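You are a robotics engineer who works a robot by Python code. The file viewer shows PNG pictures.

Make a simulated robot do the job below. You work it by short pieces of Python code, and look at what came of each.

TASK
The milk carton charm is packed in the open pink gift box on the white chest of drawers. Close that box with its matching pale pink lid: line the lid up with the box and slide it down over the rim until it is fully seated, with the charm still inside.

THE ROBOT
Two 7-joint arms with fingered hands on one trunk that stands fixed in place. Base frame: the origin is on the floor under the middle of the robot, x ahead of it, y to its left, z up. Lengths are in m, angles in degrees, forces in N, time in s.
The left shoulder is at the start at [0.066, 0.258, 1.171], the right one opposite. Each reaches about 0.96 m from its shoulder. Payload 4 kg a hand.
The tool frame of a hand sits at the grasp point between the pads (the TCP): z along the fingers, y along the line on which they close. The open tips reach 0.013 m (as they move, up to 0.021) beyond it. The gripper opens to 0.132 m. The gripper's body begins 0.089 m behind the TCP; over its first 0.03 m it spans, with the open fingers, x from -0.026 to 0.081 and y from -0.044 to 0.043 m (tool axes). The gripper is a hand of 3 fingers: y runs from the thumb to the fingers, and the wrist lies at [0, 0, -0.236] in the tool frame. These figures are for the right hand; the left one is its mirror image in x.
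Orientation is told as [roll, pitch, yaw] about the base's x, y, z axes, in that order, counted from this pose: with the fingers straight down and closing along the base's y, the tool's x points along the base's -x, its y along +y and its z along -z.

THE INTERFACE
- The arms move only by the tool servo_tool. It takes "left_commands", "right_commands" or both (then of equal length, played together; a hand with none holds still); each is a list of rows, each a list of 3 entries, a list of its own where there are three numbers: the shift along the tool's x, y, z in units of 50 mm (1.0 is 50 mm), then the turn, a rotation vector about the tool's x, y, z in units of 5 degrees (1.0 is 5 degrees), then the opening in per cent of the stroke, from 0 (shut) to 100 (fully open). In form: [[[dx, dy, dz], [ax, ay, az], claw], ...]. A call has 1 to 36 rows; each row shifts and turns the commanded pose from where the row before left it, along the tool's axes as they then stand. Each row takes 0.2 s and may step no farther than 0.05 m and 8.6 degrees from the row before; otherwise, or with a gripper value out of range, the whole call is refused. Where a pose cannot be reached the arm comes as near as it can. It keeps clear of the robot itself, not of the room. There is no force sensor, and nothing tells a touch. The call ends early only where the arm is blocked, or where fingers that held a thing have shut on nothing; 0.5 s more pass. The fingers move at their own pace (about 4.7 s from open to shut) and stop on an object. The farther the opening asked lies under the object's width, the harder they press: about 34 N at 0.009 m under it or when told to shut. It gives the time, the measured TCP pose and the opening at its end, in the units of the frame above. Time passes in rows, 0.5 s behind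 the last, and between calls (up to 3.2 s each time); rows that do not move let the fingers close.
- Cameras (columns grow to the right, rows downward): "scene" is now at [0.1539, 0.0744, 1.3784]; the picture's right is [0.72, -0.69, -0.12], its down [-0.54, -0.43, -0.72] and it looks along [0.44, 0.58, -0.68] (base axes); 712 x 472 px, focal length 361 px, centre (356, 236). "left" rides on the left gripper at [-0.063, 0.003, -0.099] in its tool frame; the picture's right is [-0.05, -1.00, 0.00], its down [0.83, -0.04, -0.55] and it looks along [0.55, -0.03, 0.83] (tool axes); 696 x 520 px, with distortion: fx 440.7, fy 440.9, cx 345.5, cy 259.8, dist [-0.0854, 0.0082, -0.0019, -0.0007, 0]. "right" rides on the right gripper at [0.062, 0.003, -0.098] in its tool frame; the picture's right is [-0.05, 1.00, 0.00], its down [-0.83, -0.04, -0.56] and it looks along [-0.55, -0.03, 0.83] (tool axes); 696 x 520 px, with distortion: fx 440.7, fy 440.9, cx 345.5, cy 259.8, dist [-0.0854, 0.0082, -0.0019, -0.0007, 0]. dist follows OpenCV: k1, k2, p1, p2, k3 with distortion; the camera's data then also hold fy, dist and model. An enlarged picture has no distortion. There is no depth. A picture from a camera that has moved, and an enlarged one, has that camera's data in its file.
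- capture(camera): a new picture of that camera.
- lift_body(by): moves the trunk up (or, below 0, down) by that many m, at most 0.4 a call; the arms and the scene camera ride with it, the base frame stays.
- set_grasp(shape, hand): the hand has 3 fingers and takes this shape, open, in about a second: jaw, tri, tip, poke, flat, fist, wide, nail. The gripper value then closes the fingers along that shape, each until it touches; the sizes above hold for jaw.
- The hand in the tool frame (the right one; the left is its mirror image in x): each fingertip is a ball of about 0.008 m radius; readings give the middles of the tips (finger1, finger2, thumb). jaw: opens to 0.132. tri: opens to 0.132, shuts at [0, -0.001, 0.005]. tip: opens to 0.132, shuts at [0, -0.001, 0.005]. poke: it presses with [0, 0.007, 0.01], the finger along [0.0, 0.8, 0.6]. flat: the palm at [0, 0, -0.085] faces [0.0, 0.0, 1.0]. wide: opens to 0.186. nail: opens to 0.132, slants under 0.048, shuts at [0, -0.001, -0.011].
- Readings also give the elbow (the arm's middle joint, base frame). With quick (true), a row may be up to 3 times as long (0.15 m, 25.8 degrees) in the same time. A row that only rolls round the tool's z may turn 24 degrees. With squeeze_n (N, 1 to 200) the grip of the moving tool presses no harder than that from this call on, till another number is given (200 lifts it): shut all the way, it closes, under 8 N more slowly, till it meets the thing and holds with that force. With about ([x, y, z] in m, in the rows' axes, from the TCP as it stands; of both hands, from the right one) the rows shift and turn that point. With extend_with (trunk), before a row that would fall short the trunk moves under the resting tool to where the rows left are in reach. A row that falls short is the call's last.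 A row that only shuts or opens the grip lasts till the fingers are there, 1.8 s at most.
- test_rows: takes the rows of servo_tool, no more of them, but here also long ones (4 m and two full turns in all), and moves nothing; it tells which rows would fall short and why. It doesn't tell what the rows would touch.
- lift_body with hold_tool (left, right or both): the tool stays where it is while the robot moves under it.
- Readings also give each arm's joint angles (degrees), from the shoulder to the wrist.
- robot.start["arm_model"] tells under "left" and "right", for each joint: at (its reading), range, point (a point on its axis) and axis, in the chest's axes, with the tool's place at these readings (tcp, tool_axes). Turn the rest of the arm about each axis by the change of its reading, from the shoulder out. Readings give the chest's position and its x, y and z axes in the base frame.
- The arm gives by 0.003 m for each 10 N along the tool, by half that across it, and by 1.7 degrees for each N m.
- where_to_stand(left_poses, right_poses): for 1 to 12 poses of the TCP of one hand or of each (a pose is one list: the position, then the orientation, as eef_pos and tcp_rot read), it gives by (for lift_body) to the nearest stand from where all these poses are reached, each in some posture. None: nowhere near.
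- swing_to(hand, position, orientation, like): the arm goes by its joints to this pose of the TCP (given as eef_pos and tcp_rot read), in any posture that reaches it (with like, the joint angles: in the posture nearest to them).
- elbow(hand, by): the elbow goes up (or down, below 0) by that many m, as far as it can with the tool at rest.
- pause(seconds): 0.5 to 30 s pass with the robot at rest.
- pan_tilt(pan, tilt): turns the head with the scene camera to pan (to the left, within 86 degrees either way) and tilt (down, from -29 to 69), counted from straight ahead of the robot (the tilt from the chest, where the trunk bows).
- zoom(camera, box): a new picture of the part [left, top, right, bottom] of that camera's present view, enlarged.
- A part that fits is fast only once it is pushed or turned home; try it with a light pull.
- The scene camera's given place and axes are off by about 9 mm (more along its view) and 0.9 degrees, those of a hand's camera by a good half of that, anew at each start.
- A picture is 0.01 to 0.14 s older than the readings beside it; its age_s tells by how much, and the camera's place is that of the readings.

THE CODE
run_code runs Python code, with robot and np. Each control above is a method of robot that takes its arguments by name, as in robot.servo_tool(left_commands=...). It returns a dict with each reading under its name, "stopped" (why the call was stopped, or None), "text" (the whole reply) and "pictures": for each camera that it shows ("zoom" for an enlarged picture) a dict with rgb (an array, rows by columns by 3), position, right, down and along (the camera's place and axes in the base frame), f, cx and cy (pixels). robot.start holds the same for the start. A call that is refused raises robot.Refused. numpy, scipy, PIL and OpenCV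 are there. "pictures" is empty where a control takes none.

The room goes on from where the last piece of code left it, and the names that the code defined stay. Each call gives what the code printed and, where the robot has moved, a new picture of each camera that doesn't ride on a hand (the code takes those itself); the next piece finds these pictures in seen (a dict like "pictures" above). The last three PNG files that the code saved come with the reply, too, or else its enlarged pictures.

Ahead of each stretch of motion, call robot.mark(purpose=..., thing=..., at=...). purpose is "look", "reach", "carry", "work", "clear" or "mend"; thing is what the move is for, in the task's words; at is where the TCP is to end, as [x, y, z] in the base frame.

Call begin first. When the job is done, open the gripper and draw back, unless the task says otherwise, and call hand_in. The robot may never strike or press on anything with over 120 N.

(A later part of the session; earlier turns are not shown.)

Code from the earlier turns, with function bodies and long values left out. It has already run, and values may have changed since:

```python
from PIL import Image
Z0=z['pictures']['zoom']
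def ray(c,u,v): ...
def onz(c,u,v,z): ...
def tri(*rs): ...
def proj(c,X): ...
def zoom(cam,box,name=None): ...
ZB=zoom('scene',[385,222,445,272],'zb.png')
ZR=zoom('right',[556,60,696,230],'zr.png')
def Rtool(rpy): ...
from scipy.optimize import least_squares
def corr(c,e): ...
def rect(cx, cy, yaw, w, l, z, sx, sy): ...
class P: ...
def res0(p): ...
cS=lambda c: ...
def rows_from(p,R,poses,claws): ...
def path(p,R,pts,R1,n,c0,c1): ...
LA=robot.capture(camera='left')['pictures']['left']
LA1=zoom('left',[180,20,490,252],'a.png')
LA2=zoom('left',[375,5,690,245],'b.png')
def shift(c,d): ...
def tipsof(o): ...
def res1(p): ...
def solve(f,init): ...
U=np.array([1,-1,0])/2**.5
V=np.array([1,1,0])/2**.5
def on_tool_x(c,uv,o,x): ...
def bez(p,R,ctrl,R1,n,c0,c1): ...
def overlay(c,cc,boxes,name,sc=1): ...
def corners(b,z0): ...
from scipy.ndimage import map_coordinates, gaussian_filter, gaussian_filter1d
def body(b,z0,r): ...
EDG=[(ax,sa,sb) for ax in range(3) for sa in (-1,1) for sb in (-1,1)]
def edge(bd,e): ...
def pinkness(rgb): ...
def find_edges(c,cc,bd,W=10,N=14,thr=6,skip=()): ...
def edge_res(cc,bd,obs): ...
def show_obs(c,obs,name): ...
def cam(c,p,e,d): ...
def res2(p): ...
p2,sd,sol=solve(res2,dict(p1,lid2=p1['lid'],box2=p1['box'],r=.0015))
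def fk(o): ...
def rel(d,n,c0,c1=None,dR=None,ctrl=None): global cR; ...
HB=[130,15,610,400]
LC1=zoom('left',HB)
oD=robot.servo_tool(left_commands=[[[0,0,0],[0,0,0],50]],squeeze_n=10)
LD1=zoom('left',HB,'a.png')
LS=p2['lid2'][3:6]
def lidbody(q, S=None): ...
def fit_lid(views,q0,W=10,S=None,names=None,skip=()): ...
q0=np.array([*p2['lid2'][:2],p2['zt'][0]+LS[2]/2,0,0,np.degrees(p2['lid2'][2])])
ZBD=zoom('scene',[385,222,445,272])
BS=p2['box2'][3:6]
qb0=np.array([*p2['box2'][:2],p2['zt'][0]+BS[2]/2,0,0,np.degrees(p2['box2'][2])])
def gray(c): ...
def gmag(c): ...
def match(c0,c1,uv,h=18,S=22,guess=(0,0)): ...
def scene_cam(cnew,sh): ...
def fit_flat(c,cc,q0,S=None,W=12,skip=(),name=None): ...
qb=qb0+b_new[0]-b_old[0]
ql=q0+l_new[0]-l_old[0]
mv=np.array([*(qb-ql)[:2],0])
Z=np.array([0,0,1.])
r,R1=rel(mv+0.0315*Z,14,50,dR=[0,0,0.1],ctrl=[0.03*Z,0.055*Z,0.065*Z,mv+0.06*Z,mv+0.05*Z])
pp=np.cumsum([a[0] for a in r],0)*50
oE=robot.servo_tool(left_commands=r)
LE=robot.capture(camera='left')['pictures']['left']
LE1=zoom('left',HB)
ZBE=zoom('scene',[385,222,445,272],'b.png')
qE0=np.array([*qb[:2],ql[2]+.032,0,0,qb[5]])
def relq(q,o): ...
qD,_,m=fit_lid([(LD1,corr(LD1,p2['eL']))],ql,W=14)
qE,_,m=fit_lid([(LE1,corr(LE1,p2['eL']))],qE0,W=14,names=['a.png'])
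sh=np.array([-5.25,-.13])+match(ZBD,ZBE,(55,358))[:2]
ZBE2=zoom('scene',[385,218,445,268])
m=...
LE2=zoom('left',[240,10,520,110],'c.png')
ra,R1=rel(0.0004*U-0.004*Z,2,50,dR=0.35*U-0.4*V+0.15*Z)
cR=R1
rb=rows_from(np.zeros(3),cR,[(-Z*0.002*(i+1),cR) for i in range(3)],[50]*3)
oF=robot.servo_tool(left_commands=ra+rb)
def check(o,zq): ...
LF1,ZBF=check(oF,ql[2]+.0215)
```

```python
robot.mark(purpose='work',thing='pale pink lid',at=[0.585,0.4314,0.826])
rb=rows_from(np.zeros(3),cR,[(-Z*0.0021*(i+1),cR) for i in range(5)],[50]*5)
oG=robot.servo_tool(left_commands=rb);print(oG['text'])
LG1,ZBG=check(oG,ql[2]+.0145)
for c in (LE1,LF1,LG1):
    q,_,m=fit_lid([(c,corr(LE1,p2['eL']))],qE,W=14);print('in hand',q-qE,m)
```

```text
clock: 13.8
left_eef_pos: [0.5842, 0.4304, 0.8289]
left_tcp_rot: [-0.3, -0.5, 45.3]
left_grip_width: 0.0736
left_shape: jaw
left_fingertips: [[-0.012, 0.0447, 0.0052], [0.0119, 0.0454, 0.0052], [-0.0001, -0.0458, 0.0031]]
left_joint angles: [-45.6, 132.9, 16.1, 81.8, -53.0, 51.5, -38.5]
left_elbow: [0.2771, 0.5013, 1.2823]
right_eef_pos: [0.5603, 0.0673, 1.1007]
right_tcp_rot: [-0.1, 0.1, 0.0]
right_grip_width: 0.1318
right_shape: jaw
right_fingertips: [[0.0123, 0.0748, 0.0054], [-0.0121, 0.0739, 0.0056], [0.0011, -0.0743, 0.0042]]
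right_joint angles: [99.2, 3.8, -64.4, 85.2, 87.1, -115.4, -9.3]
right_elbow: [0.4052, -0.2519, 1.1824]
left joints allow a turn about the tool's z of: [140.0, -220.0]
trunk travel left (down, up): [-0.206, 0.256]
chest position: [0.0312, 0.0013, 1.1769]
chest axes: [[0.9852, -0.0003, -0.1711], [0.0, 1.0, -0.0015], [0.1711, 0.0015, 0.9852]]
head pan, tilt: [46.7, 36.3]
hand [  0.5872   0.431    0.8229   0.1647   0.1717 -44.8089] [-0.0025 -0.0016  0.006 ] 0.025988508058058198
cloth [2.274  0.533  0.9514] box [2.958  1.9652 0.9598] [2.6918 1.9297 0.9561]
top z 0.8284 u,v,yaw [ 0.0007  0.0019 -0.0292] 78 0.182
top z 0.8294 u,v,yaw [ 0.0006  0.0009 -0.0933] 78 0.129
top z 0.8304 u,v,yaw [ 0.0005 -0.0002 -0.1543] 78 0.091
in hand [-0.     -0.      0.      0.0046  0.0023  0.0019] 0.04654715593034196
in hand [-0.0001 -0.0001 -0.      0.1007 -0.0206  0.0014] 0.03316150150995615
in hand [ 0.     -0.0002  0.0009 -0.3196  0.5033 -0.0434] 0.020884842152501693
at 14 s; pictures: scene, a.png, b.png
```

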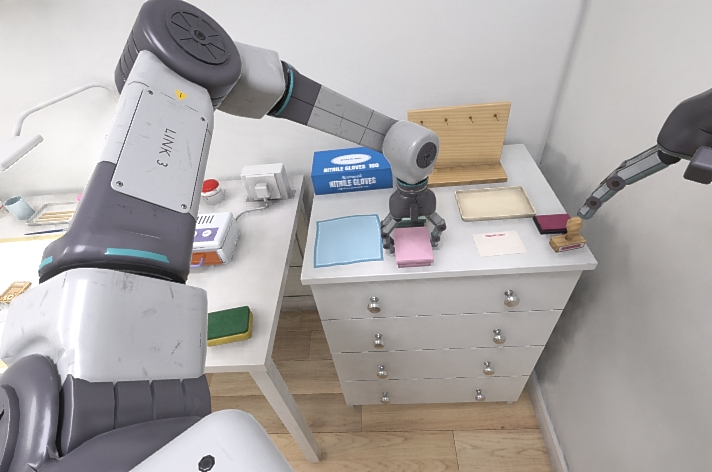

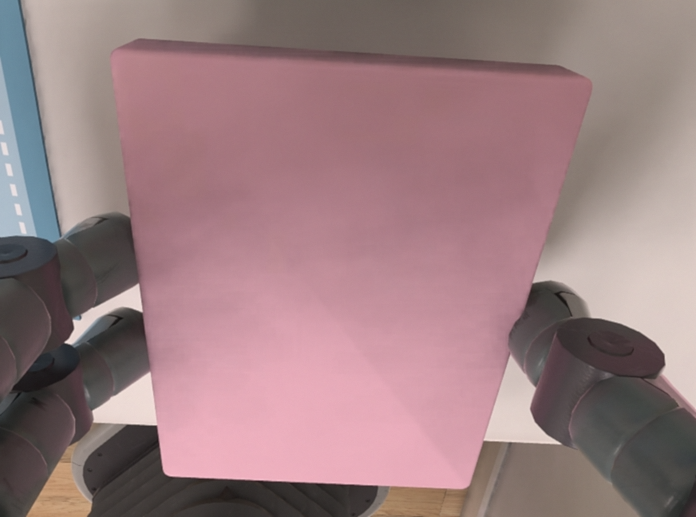

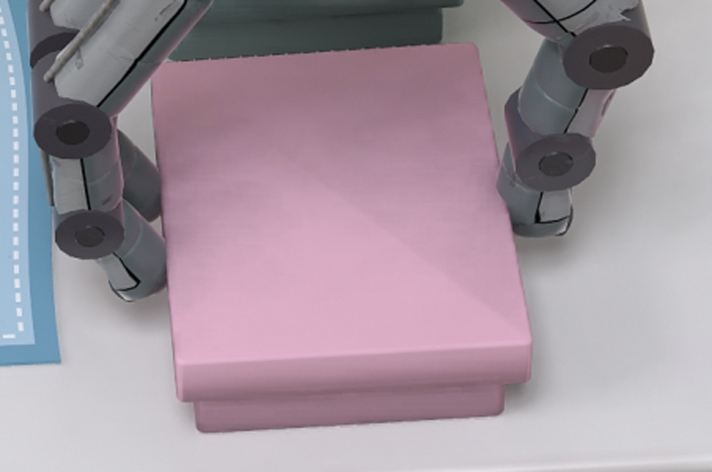

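```python
def vedge(c,x,y0,y1,sign,w=12,chan=None):
    g=np.log(gray(c)+5) if chan is None else chan
    ys=np.arange(y0,y1,.25);pr=np.mean([map_coordinates(g,[ys-0.058*k,np.full_like(ys,x+k)],order=1) for k in range(-w,w+1)],0)
    d=gaussian_filter1d(pr,3,order=1)*sign;return ys[np.argmax(d)]
def gap(c,cc,x,yl,yb):
    a=vedge(c,x,yl-7,yl+7,-1);b=vedge(c,x,yb-7,yb+7,1)
    Xb=onz(cc,x,b,p2['zt'][0]);p,d=ray(cc,x,a);t=((Xb-p)@V-0.00425)/(d@V)
    return a,b,round((p+d*t)[2]-p2['zt'][0],4)
cG=scene_cam(ZBG,(-3,.4))
print('pink',[gap(ZBG,cG,x,yl,yb) for x,yl,yb in [(230,400,430),(350,393,423),(470,386,416)]])
print('green',[gap(ZBG,cG,x,yl,yb) for x,yl,yb in [(200,25,57),(300,18,51),(410,11,44)]],[gap(ZB,scene_cam(ZB,(0,0)),x,yl,yb) for x,yl,yb in [(200,25,57),(300,18,51),(410,11,44)]])
c=cam(LA1,p2,'eL','dA');print('wall',(onz(c,184,73,.8263)-onz(c,165,73,.8263))@U)
a=Image.fromarray(ZBG['rgb'][320:450,160:550]).resize((1170,390),Image.BICUBIC)
b=Image.fromarray(Z0['rgb'][165:237,90:307]).resize((1170,390),Image.BICUBIC)
M=Image.new('RGB',(1170,780));M.paste(b,(0,0));M.paste(a,(0,390));M.save('m.png')
```

```text
pink [(np.float64(397.0), np.float64(431.5), np.float64(0.0168)), (np.float64(387.5), np.float64(424.25), np.float64(0.0175)), (np.float64(381.0), np.float64(417.25), np.float64(0.0173))]
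green [(np.float64(20.25), np.float64(59.75), np.float64(0.0175)), (np.float64(13.5), np.float64(53.0), np.float64(0.0175)), (np.float64(6.25), np.float64(45.5), np.float64(0.0174))] [(np.float64(22.75), np.float64(58.25), np.float64(0.0162)), (np.float64(15.75), np.float64(51.5), np.float64(0.0162)), (np.float64(6.25), np.float64(44.5), np.float64(0.017))]
wall 0.003467614828399695
at 14 s; pictures: m.png
```

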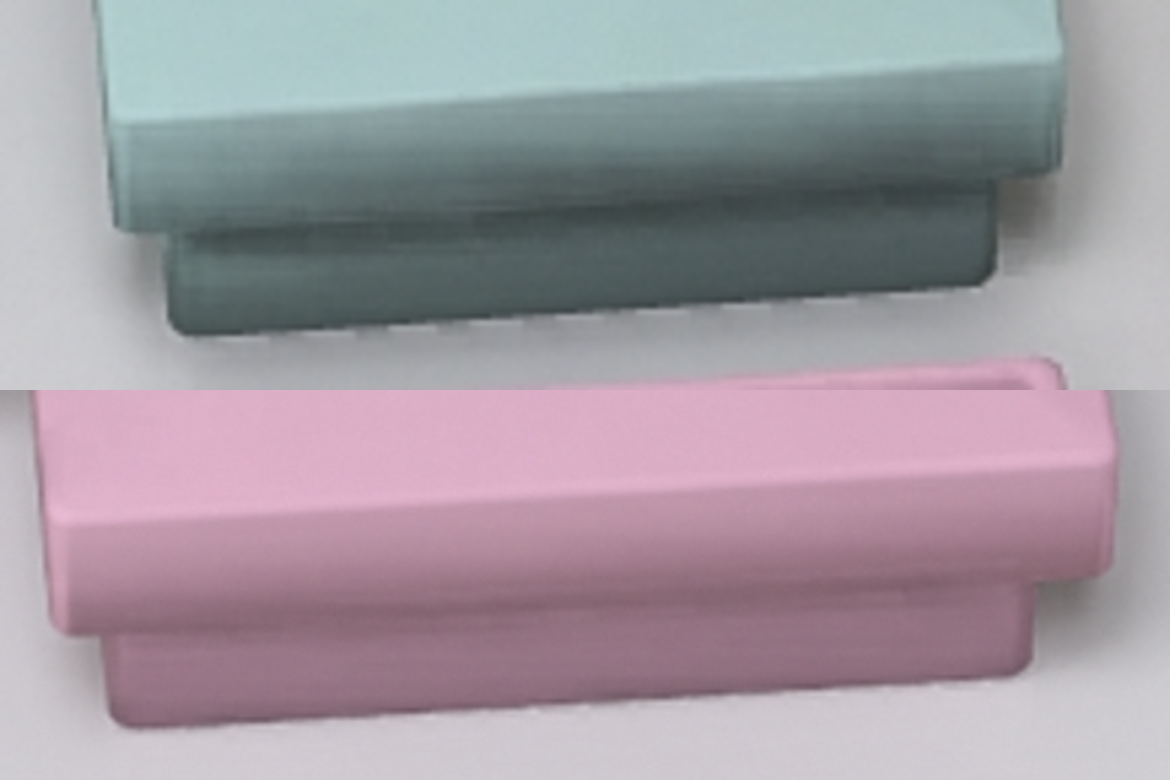

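```python
robot.mark(purpose='clear',thing='pale pink lid',at=[0.585,0.431,0.956])
r,_=rel(0.13*Z,8,70,85)
oH=robot.servo_tool(left_commands=[[[0,0,0],[0,0,0],70]]+r);print(oH['text'])
LH=zoom('left',[190,0,510,240],'a.png')
ZBH=zoom('scene',[385,222,445,272],'b.png')
zoom('scene',[380,185,500,275],'c.png')
a=match(ZBD,ZBH,(55,358));print('cloth',a,'box',match(ZBD,ZBH,(195,425),h=12),match(ZBD,ZBH,(498,410),h=12))
cH=scene_cam(ZBH,np.array([-5.25,-.13])+a[:2])
print('pink',[gap(ZBH,cH,x,yl,yb)[2] for x,yl,yb in [(230,400,430),(350,393,423),(470,386,416)]],'green',[gap(ZBH,cH,x,yl,yb)[2] for x,yl,yb in [(200,25,57),(300,18,51),(410,11,44)]])
qs=np.array([*qb[:2],.8225,0,0,qb[5]])
q,_,m=fit_lid([(LH,corr(LH,p2['eL']))],qs,W=14);print('hand',q,'top',q[2]+LS[2]/2,m)
q,n,m=fit_flat(ZBH,cH,qs,skip=[(0,-1,-1)]);d=q-qb;print('scene u,v,yaw',d[:3]@U,d[:3]@V,d[5],m)
print([match(ZBG,ZBH,uv,h=12) for uv in [(180,398),(527,380),(473,46)]])
```

```text
clock: 17.0
left_eef_pos: [0.5834, 0.43, 0.9576]
left_tcp_rot: [-0.4, -0.3, 45.4]
left_grip_width: 0.1115
left_shape: jaw
left_fingertips: [[-0.0118, 0.0642, 0.0053], [0.0118, 0.0628, 0.0056], [0.0003, -0.0643, 0.004]]
left_joint angles: [-29.6, 131.1, 15.7, 84.6, -53.3, 65.5, -38.0]
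left_elbow: [0.2328, 0.5109, 1.3292]
right_eef_pos: [0.5607, 0.0677, 1.1004]
right_tcp_rot: [-0.1, 0.1, 0.0]
right_grip_width: 0.1318
right_shape: jaw
right_fingertips: [[0.0123, 0.0748, 0.0054], [-0.0121, 0.0739, 0.0056], [0.0011, -0.0743, 0.0042]]
right_joint angles: [99.3, 3.7, -64.4, 85.2, 87.2, -115.5, -9.3]
right_elbow: [0.4052, -0.2519, 1.1824]
left joints allow a turn about the tool's z of: [140.0, -220.0]
trunk travel left (down, up): [-0.206, 0.256]
chest position: [0.0327, 0.002, 1.1765]
chest axes: [[0.9851, -0.0003, -0.1719], [0.0, 1.0, -0.002], [0.1719, 0.0019, 0.9851]]
head pan, tilt: [46.7, 36.3]
cloth [ 2.1439 -0.5342  0.957 ] box [3.025  0.898  0.9711] [2.7276 0.8354 0.9636]
pink [np.float64(0.0177), np.float64(0.0173), np.float64(0.0171)] green [np.float64(0.0161), np.float64(0.0164), np.float64(0.0161)]
hand [  0.5861   0.4313   0.8243   0.3907   0.1779 -44.7857] top 0.8317273560554997 0.008427833933824644
scene u,v,yaw 0.00012430510543248323 0.0007979959822573072 0.036327575152988345 0.19949088344631294
[array([-2.1891, -2.0864,  0.9526]), array([-1.7648, -1.8822,  0.9125]), array([-1.1714, -1.8551,  0.7721])]
at 17 s; pictures: scene, a.png, b.png, c.png
```

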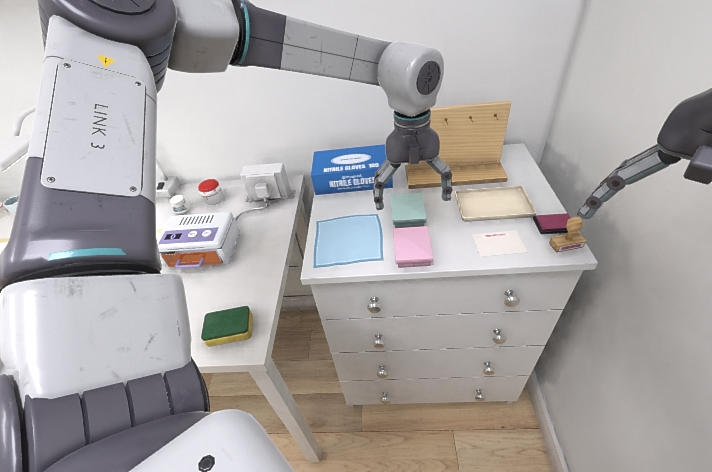

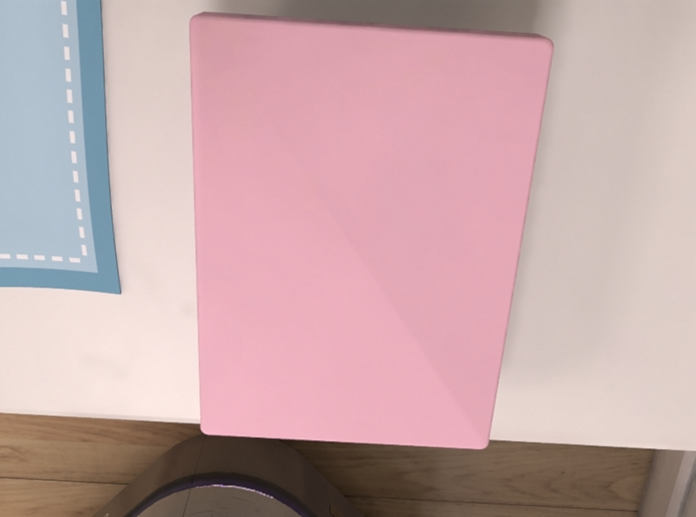

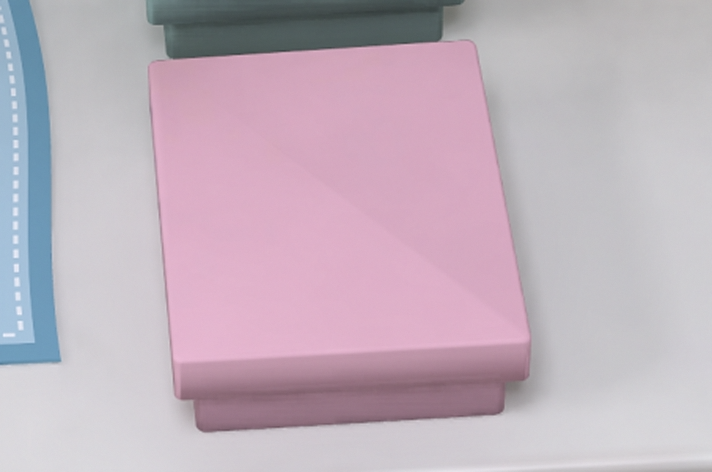

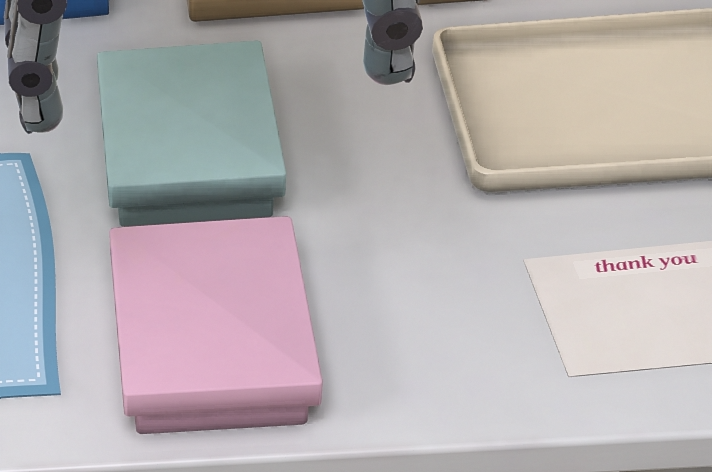

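```python
ZGH=zoom('scene',[379,185,439,235],'a.png');cGH=scene_cam(ZGH,np.array([-5.25,-.13])+a[:2])
pk0=pinkness
def seat(c,cc,xy,yaw,name):
    x=np.array([*xy,yaw,.030])
    B=lambda x:lidbody([x[0],x[1],p2['zt'][0]+BS[2]/2,0,0,x[2]],BS)
    L=lambda x:lidbody([x[0],x[1],p2['zt'][0]+x[3]-LS[2]/2,0,0,x[2]])
    for W in (14,6,4):
        ob=find_edges(c,cc,B(x),W=W,N=24,thr=3,skip=[e for e in EDG if e!=(0,-1,-1)])
        ol=find_edges(c,cc,L(x),W=W,N=24,thr=3,skip=[(0,-1,-1)])
        so=least_squares(lambda x:np.r_[edge_res(cc,B(x),ob),edge_res(cc,L(x),ol)]/.0001,x,loss='soft_l1',x_scale=[.001,.001,1,.001]);x=so.x
    show_obs(c,ob+ol,name)
    return x,len(ob),len(ol),np.median(np.abs(so.fun))*.1
print('pink',seat(ZBH,cH,qb[:2],qb[5],'a.png'))
pinkness=lambda rgb:gaussian_filter(rgb[...,1].astype(float)-rgb[...,0],.7).clip(0)
print('green',seat(ZGH,cGH,(0.675,0.5195),-45,'b.png'))
pinkness=pk0
```

```text
pink (array([  0.5849,   0.4318, -44.6202,   0.0311]), 24, 78, np.float64(0.11439408377212344))
green (array([  0.6747,   0.5205, -44.6805,   0.0303]), 24, 78, np.float64(0.20047308681675027))
at 17 s; pictures: a.png, b.png
```

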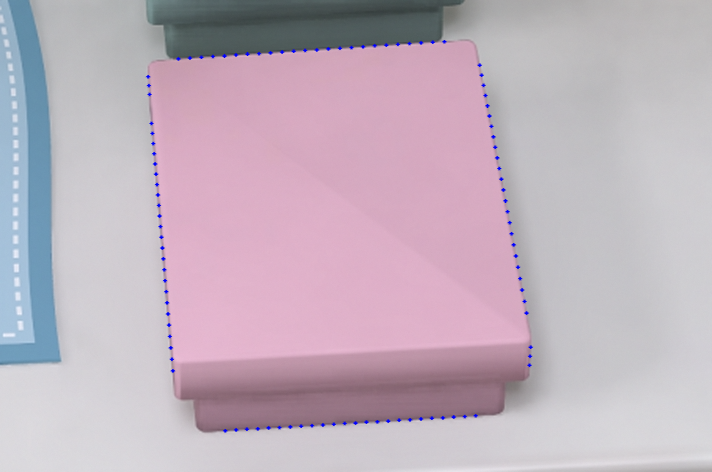

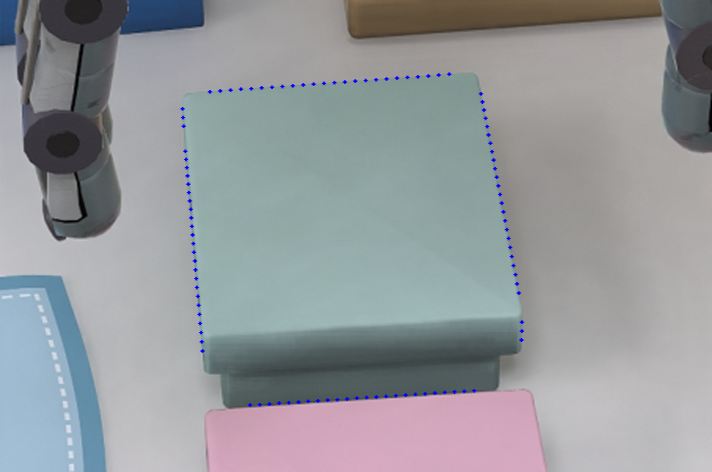

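```python
cA=cam(LA,p2,'eL','dA');LHf=robot.capture(camera='left')['pictures']['left'];cHf=corr(LHf,p2['eL'])
zt=p2['zt'][0]
# register view H to view A on the cloth (flat on the top)
c3=np.array([*p2['cl3'],zt+.001])
g=np.array([c3+U*a_+V*b_ for a_ in np.arange(-.016,.006,.0004) for b_ in np.arange(.003,.062,.0004)]+[c3+U*a_+V*b_ for a_ in np.arange(-.09,-.016,.0004) for b_ in np.arange(.001,.014,.0004)]+[c3+U*a_+V*b_ for a_ in np.arange(-.006,.006,.0004) for b_ in np.arange(-.004,.003,.0004)])
def feat(c,sg):
    f=np.log(c['rgb'][...,0].astype(float)+5);return gaussian_filter(f,sg)-gaussian_filter(f,sg*3)
def samp(im,cc):
    q=proj(cc,g);v=map_coordinates(im,[q[:,1]-.5,q[:,0]-.5],order=1,mode='nearest');return (v-v.mean())/v.std()
d=np.zeros(4)
for sg in (2,1):
    ref=samp(feat(LA,sg*1.15),cA);fh=feat(LHf,sg)
    so=least_squares(lambda d:samp(fh,shift(cHf,np.r_[d[:3],0,0,d[3]]*.001))-ref,d+1e-2,diff_step=None,loss='soft_l1');d=so.x;print(d,np.std(so.fun))
dH=np.r_[d[:3],0,0,d[3]]*.001
q,_,m=fit_lid([(LH,shift(corr(LH,p2['eL']),dH))],qs,W=14);print('closed lid',q,'u,v from box',(q-qb)[:3]@U,(q-qb)[:3]@V,'top',q[2]+LS[2]/2-zt)
qa,_,m=fit_lid([(LA1,cam(LA1,p2,'eL','dA'))],qb0,S=BS);print('open box in view A',qa-qb0,'rim',qa[2]+BS[2]/2-zt)
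q,_,m=fit_lid([(LH,shift(corr(LH,p2['eL']),dH)),(ZBH,cH)],qs,W=10,skip=[(0,-1,-1)]);print('both',q,'u,v from box',(q-qb)[:3]@U,(q-qb)[:3]@V,'top',q[2]+LS[2]/2-zt,m)
```

```text
[ 0.4172  0.6868  3.1875 -1.412 ] 0.24141802011536773
[-0.3648  0.6118  1.1748 -1.0642] 0.23598554254623014
closed lid [  0.5857   0.4319   0.8254   0.3465   0.1627 -44.8477] u,v from box 0.0004913003471527948 0.0001685412534598425 top 0.03286182458985998
open box in view A [ 0.     -0.      0.0002  0.3053  0.1313 -0.0352] rim 0.02644469182503495
both [  0.5855   0.4321   0.8243  -1.5602   0.1636 -44.7522] u,v from box 0.00022422335374304832 0.00017650413105577627 top 0.03168047572565291 0.10000388527906173
at 17 s; pictures: none, as the robot has not moved
```

```python
ZRH=zoom('right',[556,60,696,230]);ZRH2=zoom('right',[636,45,696,135],'c.png')
print({k:v for k,v in ZRH2.items() if k!='rgb'})
M=Image.new('RGB',(1280,1200))
for i,c in enumerate((ZR,ZRH)): M.paste(Image.fromarray(c['rgb'][0:300,536:696]).resize((640,1200),Image.BICUBIC),(640*i,0))
M.save('m.png')
q,_,m=fit_lid([(LA2,cam(LA2,p2,'eL','dA'))],q0);print('lid on the top in view A',q-q0,m)
print(LH['position'],LE1['position'],LG1['position'],LD1['position'],LC1['position'],LF1['position'])
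```

```text
{'position': array([0.5008, 0.0697, 1.1995]), 'right': array([ 0.0519,  0.9987, -0.0027]), 'down': array([ 0.8309, -0.0416,  0.5547]), 'along': array([ 0.5539, -0.031 , -0.832 ]), 'f': 2241.6, 'cx': -1282.2, 'cy': 1179.5, 'age_s': 0.029}
lid on the top in view A [ 0.0019 -0.0019 -0.0014 -0.3732  4.4739 -0.3797] 0.05242222980128032
[0.6242 0.4767 1.055 ] [0.6266 0.4787 0.9453] [0.6262 0.4771 0.9279] [0.7069 0.4139 0.914 ] [0.707  0.4136 0.9137] [0.6252 0.4772 0.935 ]
at 17 s; pictures: c.png, m.png
```

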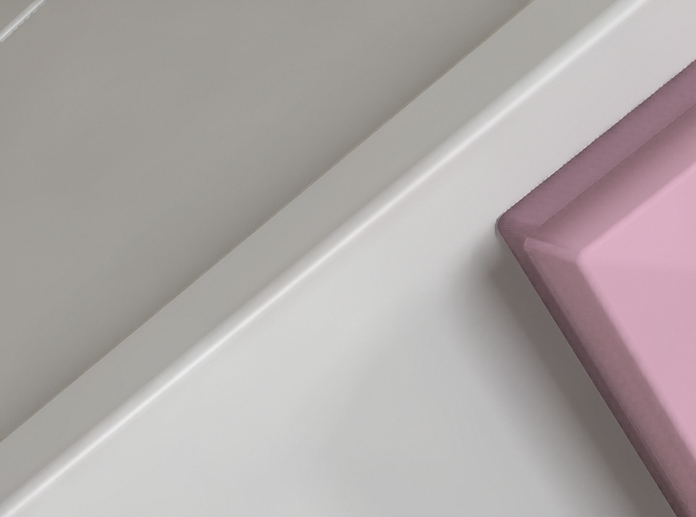

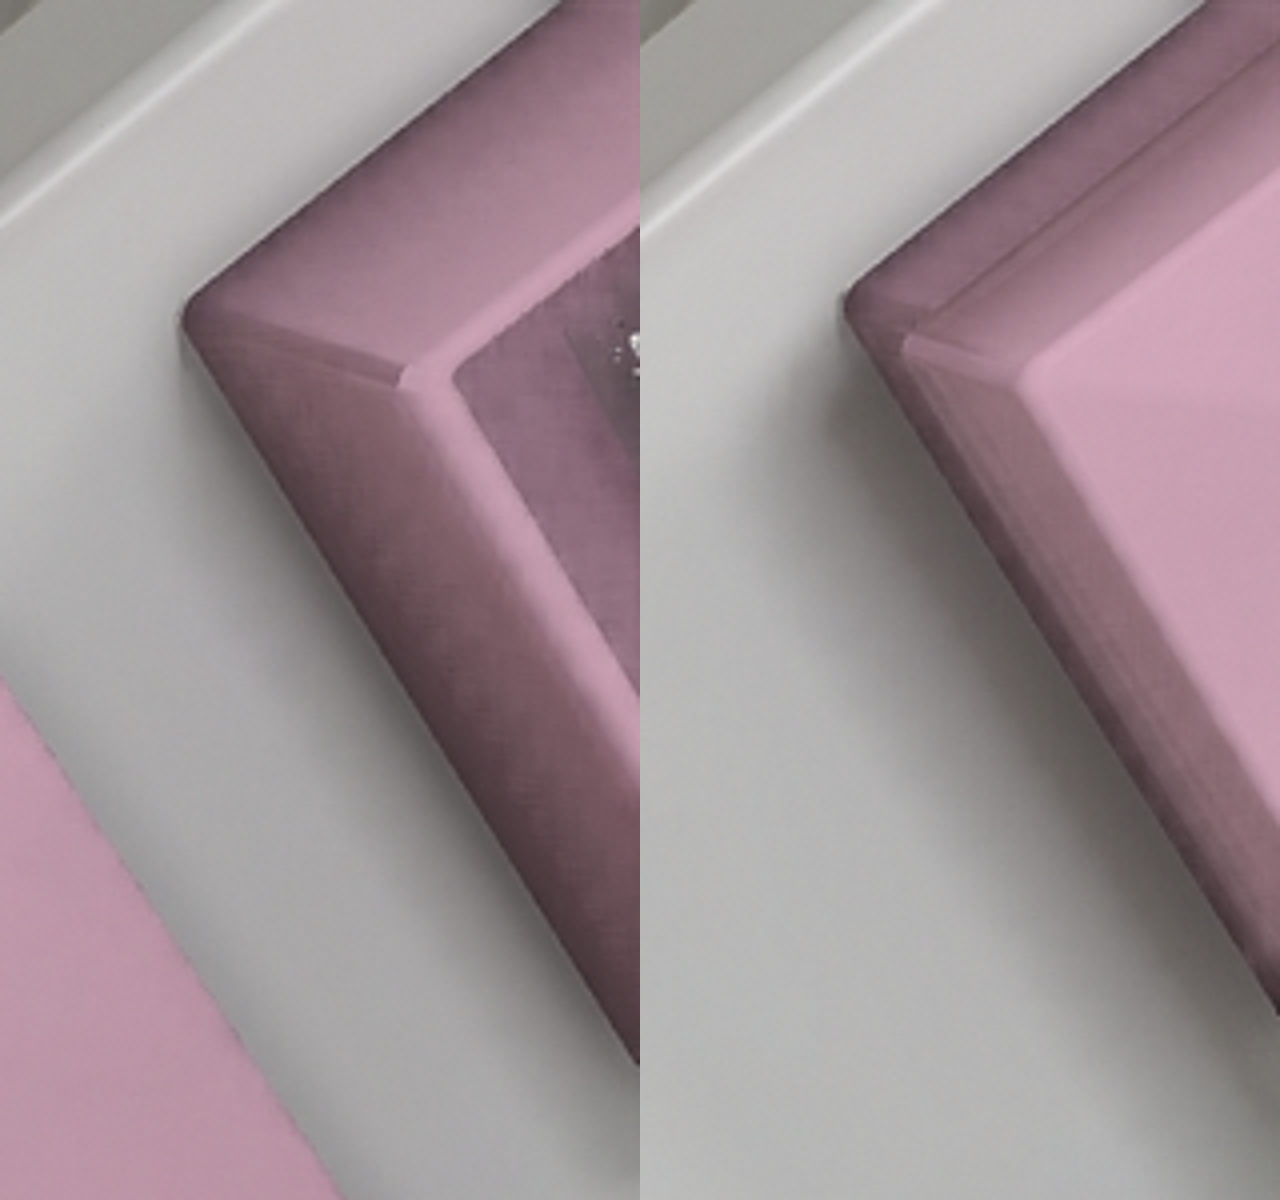

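```python
c=corr(ZR,p2['eR'])
def h_at(uvb,uv,off):
    Xb=onz(c,*uvb,zt)+off*(U-V)
    so=least_squares(lambda h:proj(c,Xb+Z*h[0]*.001)[0]-uv,[20.]);return round(so.x[0],1),np.round(so.fun,1)
print('rim mm',h_at((581,78.75),(636.5,94),0))
print('lid lower edge mm',h_at((586.5,76.25),(601.5,85.75),.00425),'lid top mm',h_at((586.5,76.25),(630.5,93),.00425))
```

```text
rim mm (np.float64(24.6), array([-0.4,  1.3]))
lid lower edge mm (np.float64(15.7), array([-0.5,  1.7])) lid top mm (np.float64(28.1), array([-0.9,  3.1]))
at 17 s; pictures: none, as the robot has not moved
```

Request:
hand_in()

```text
Handed in.
```

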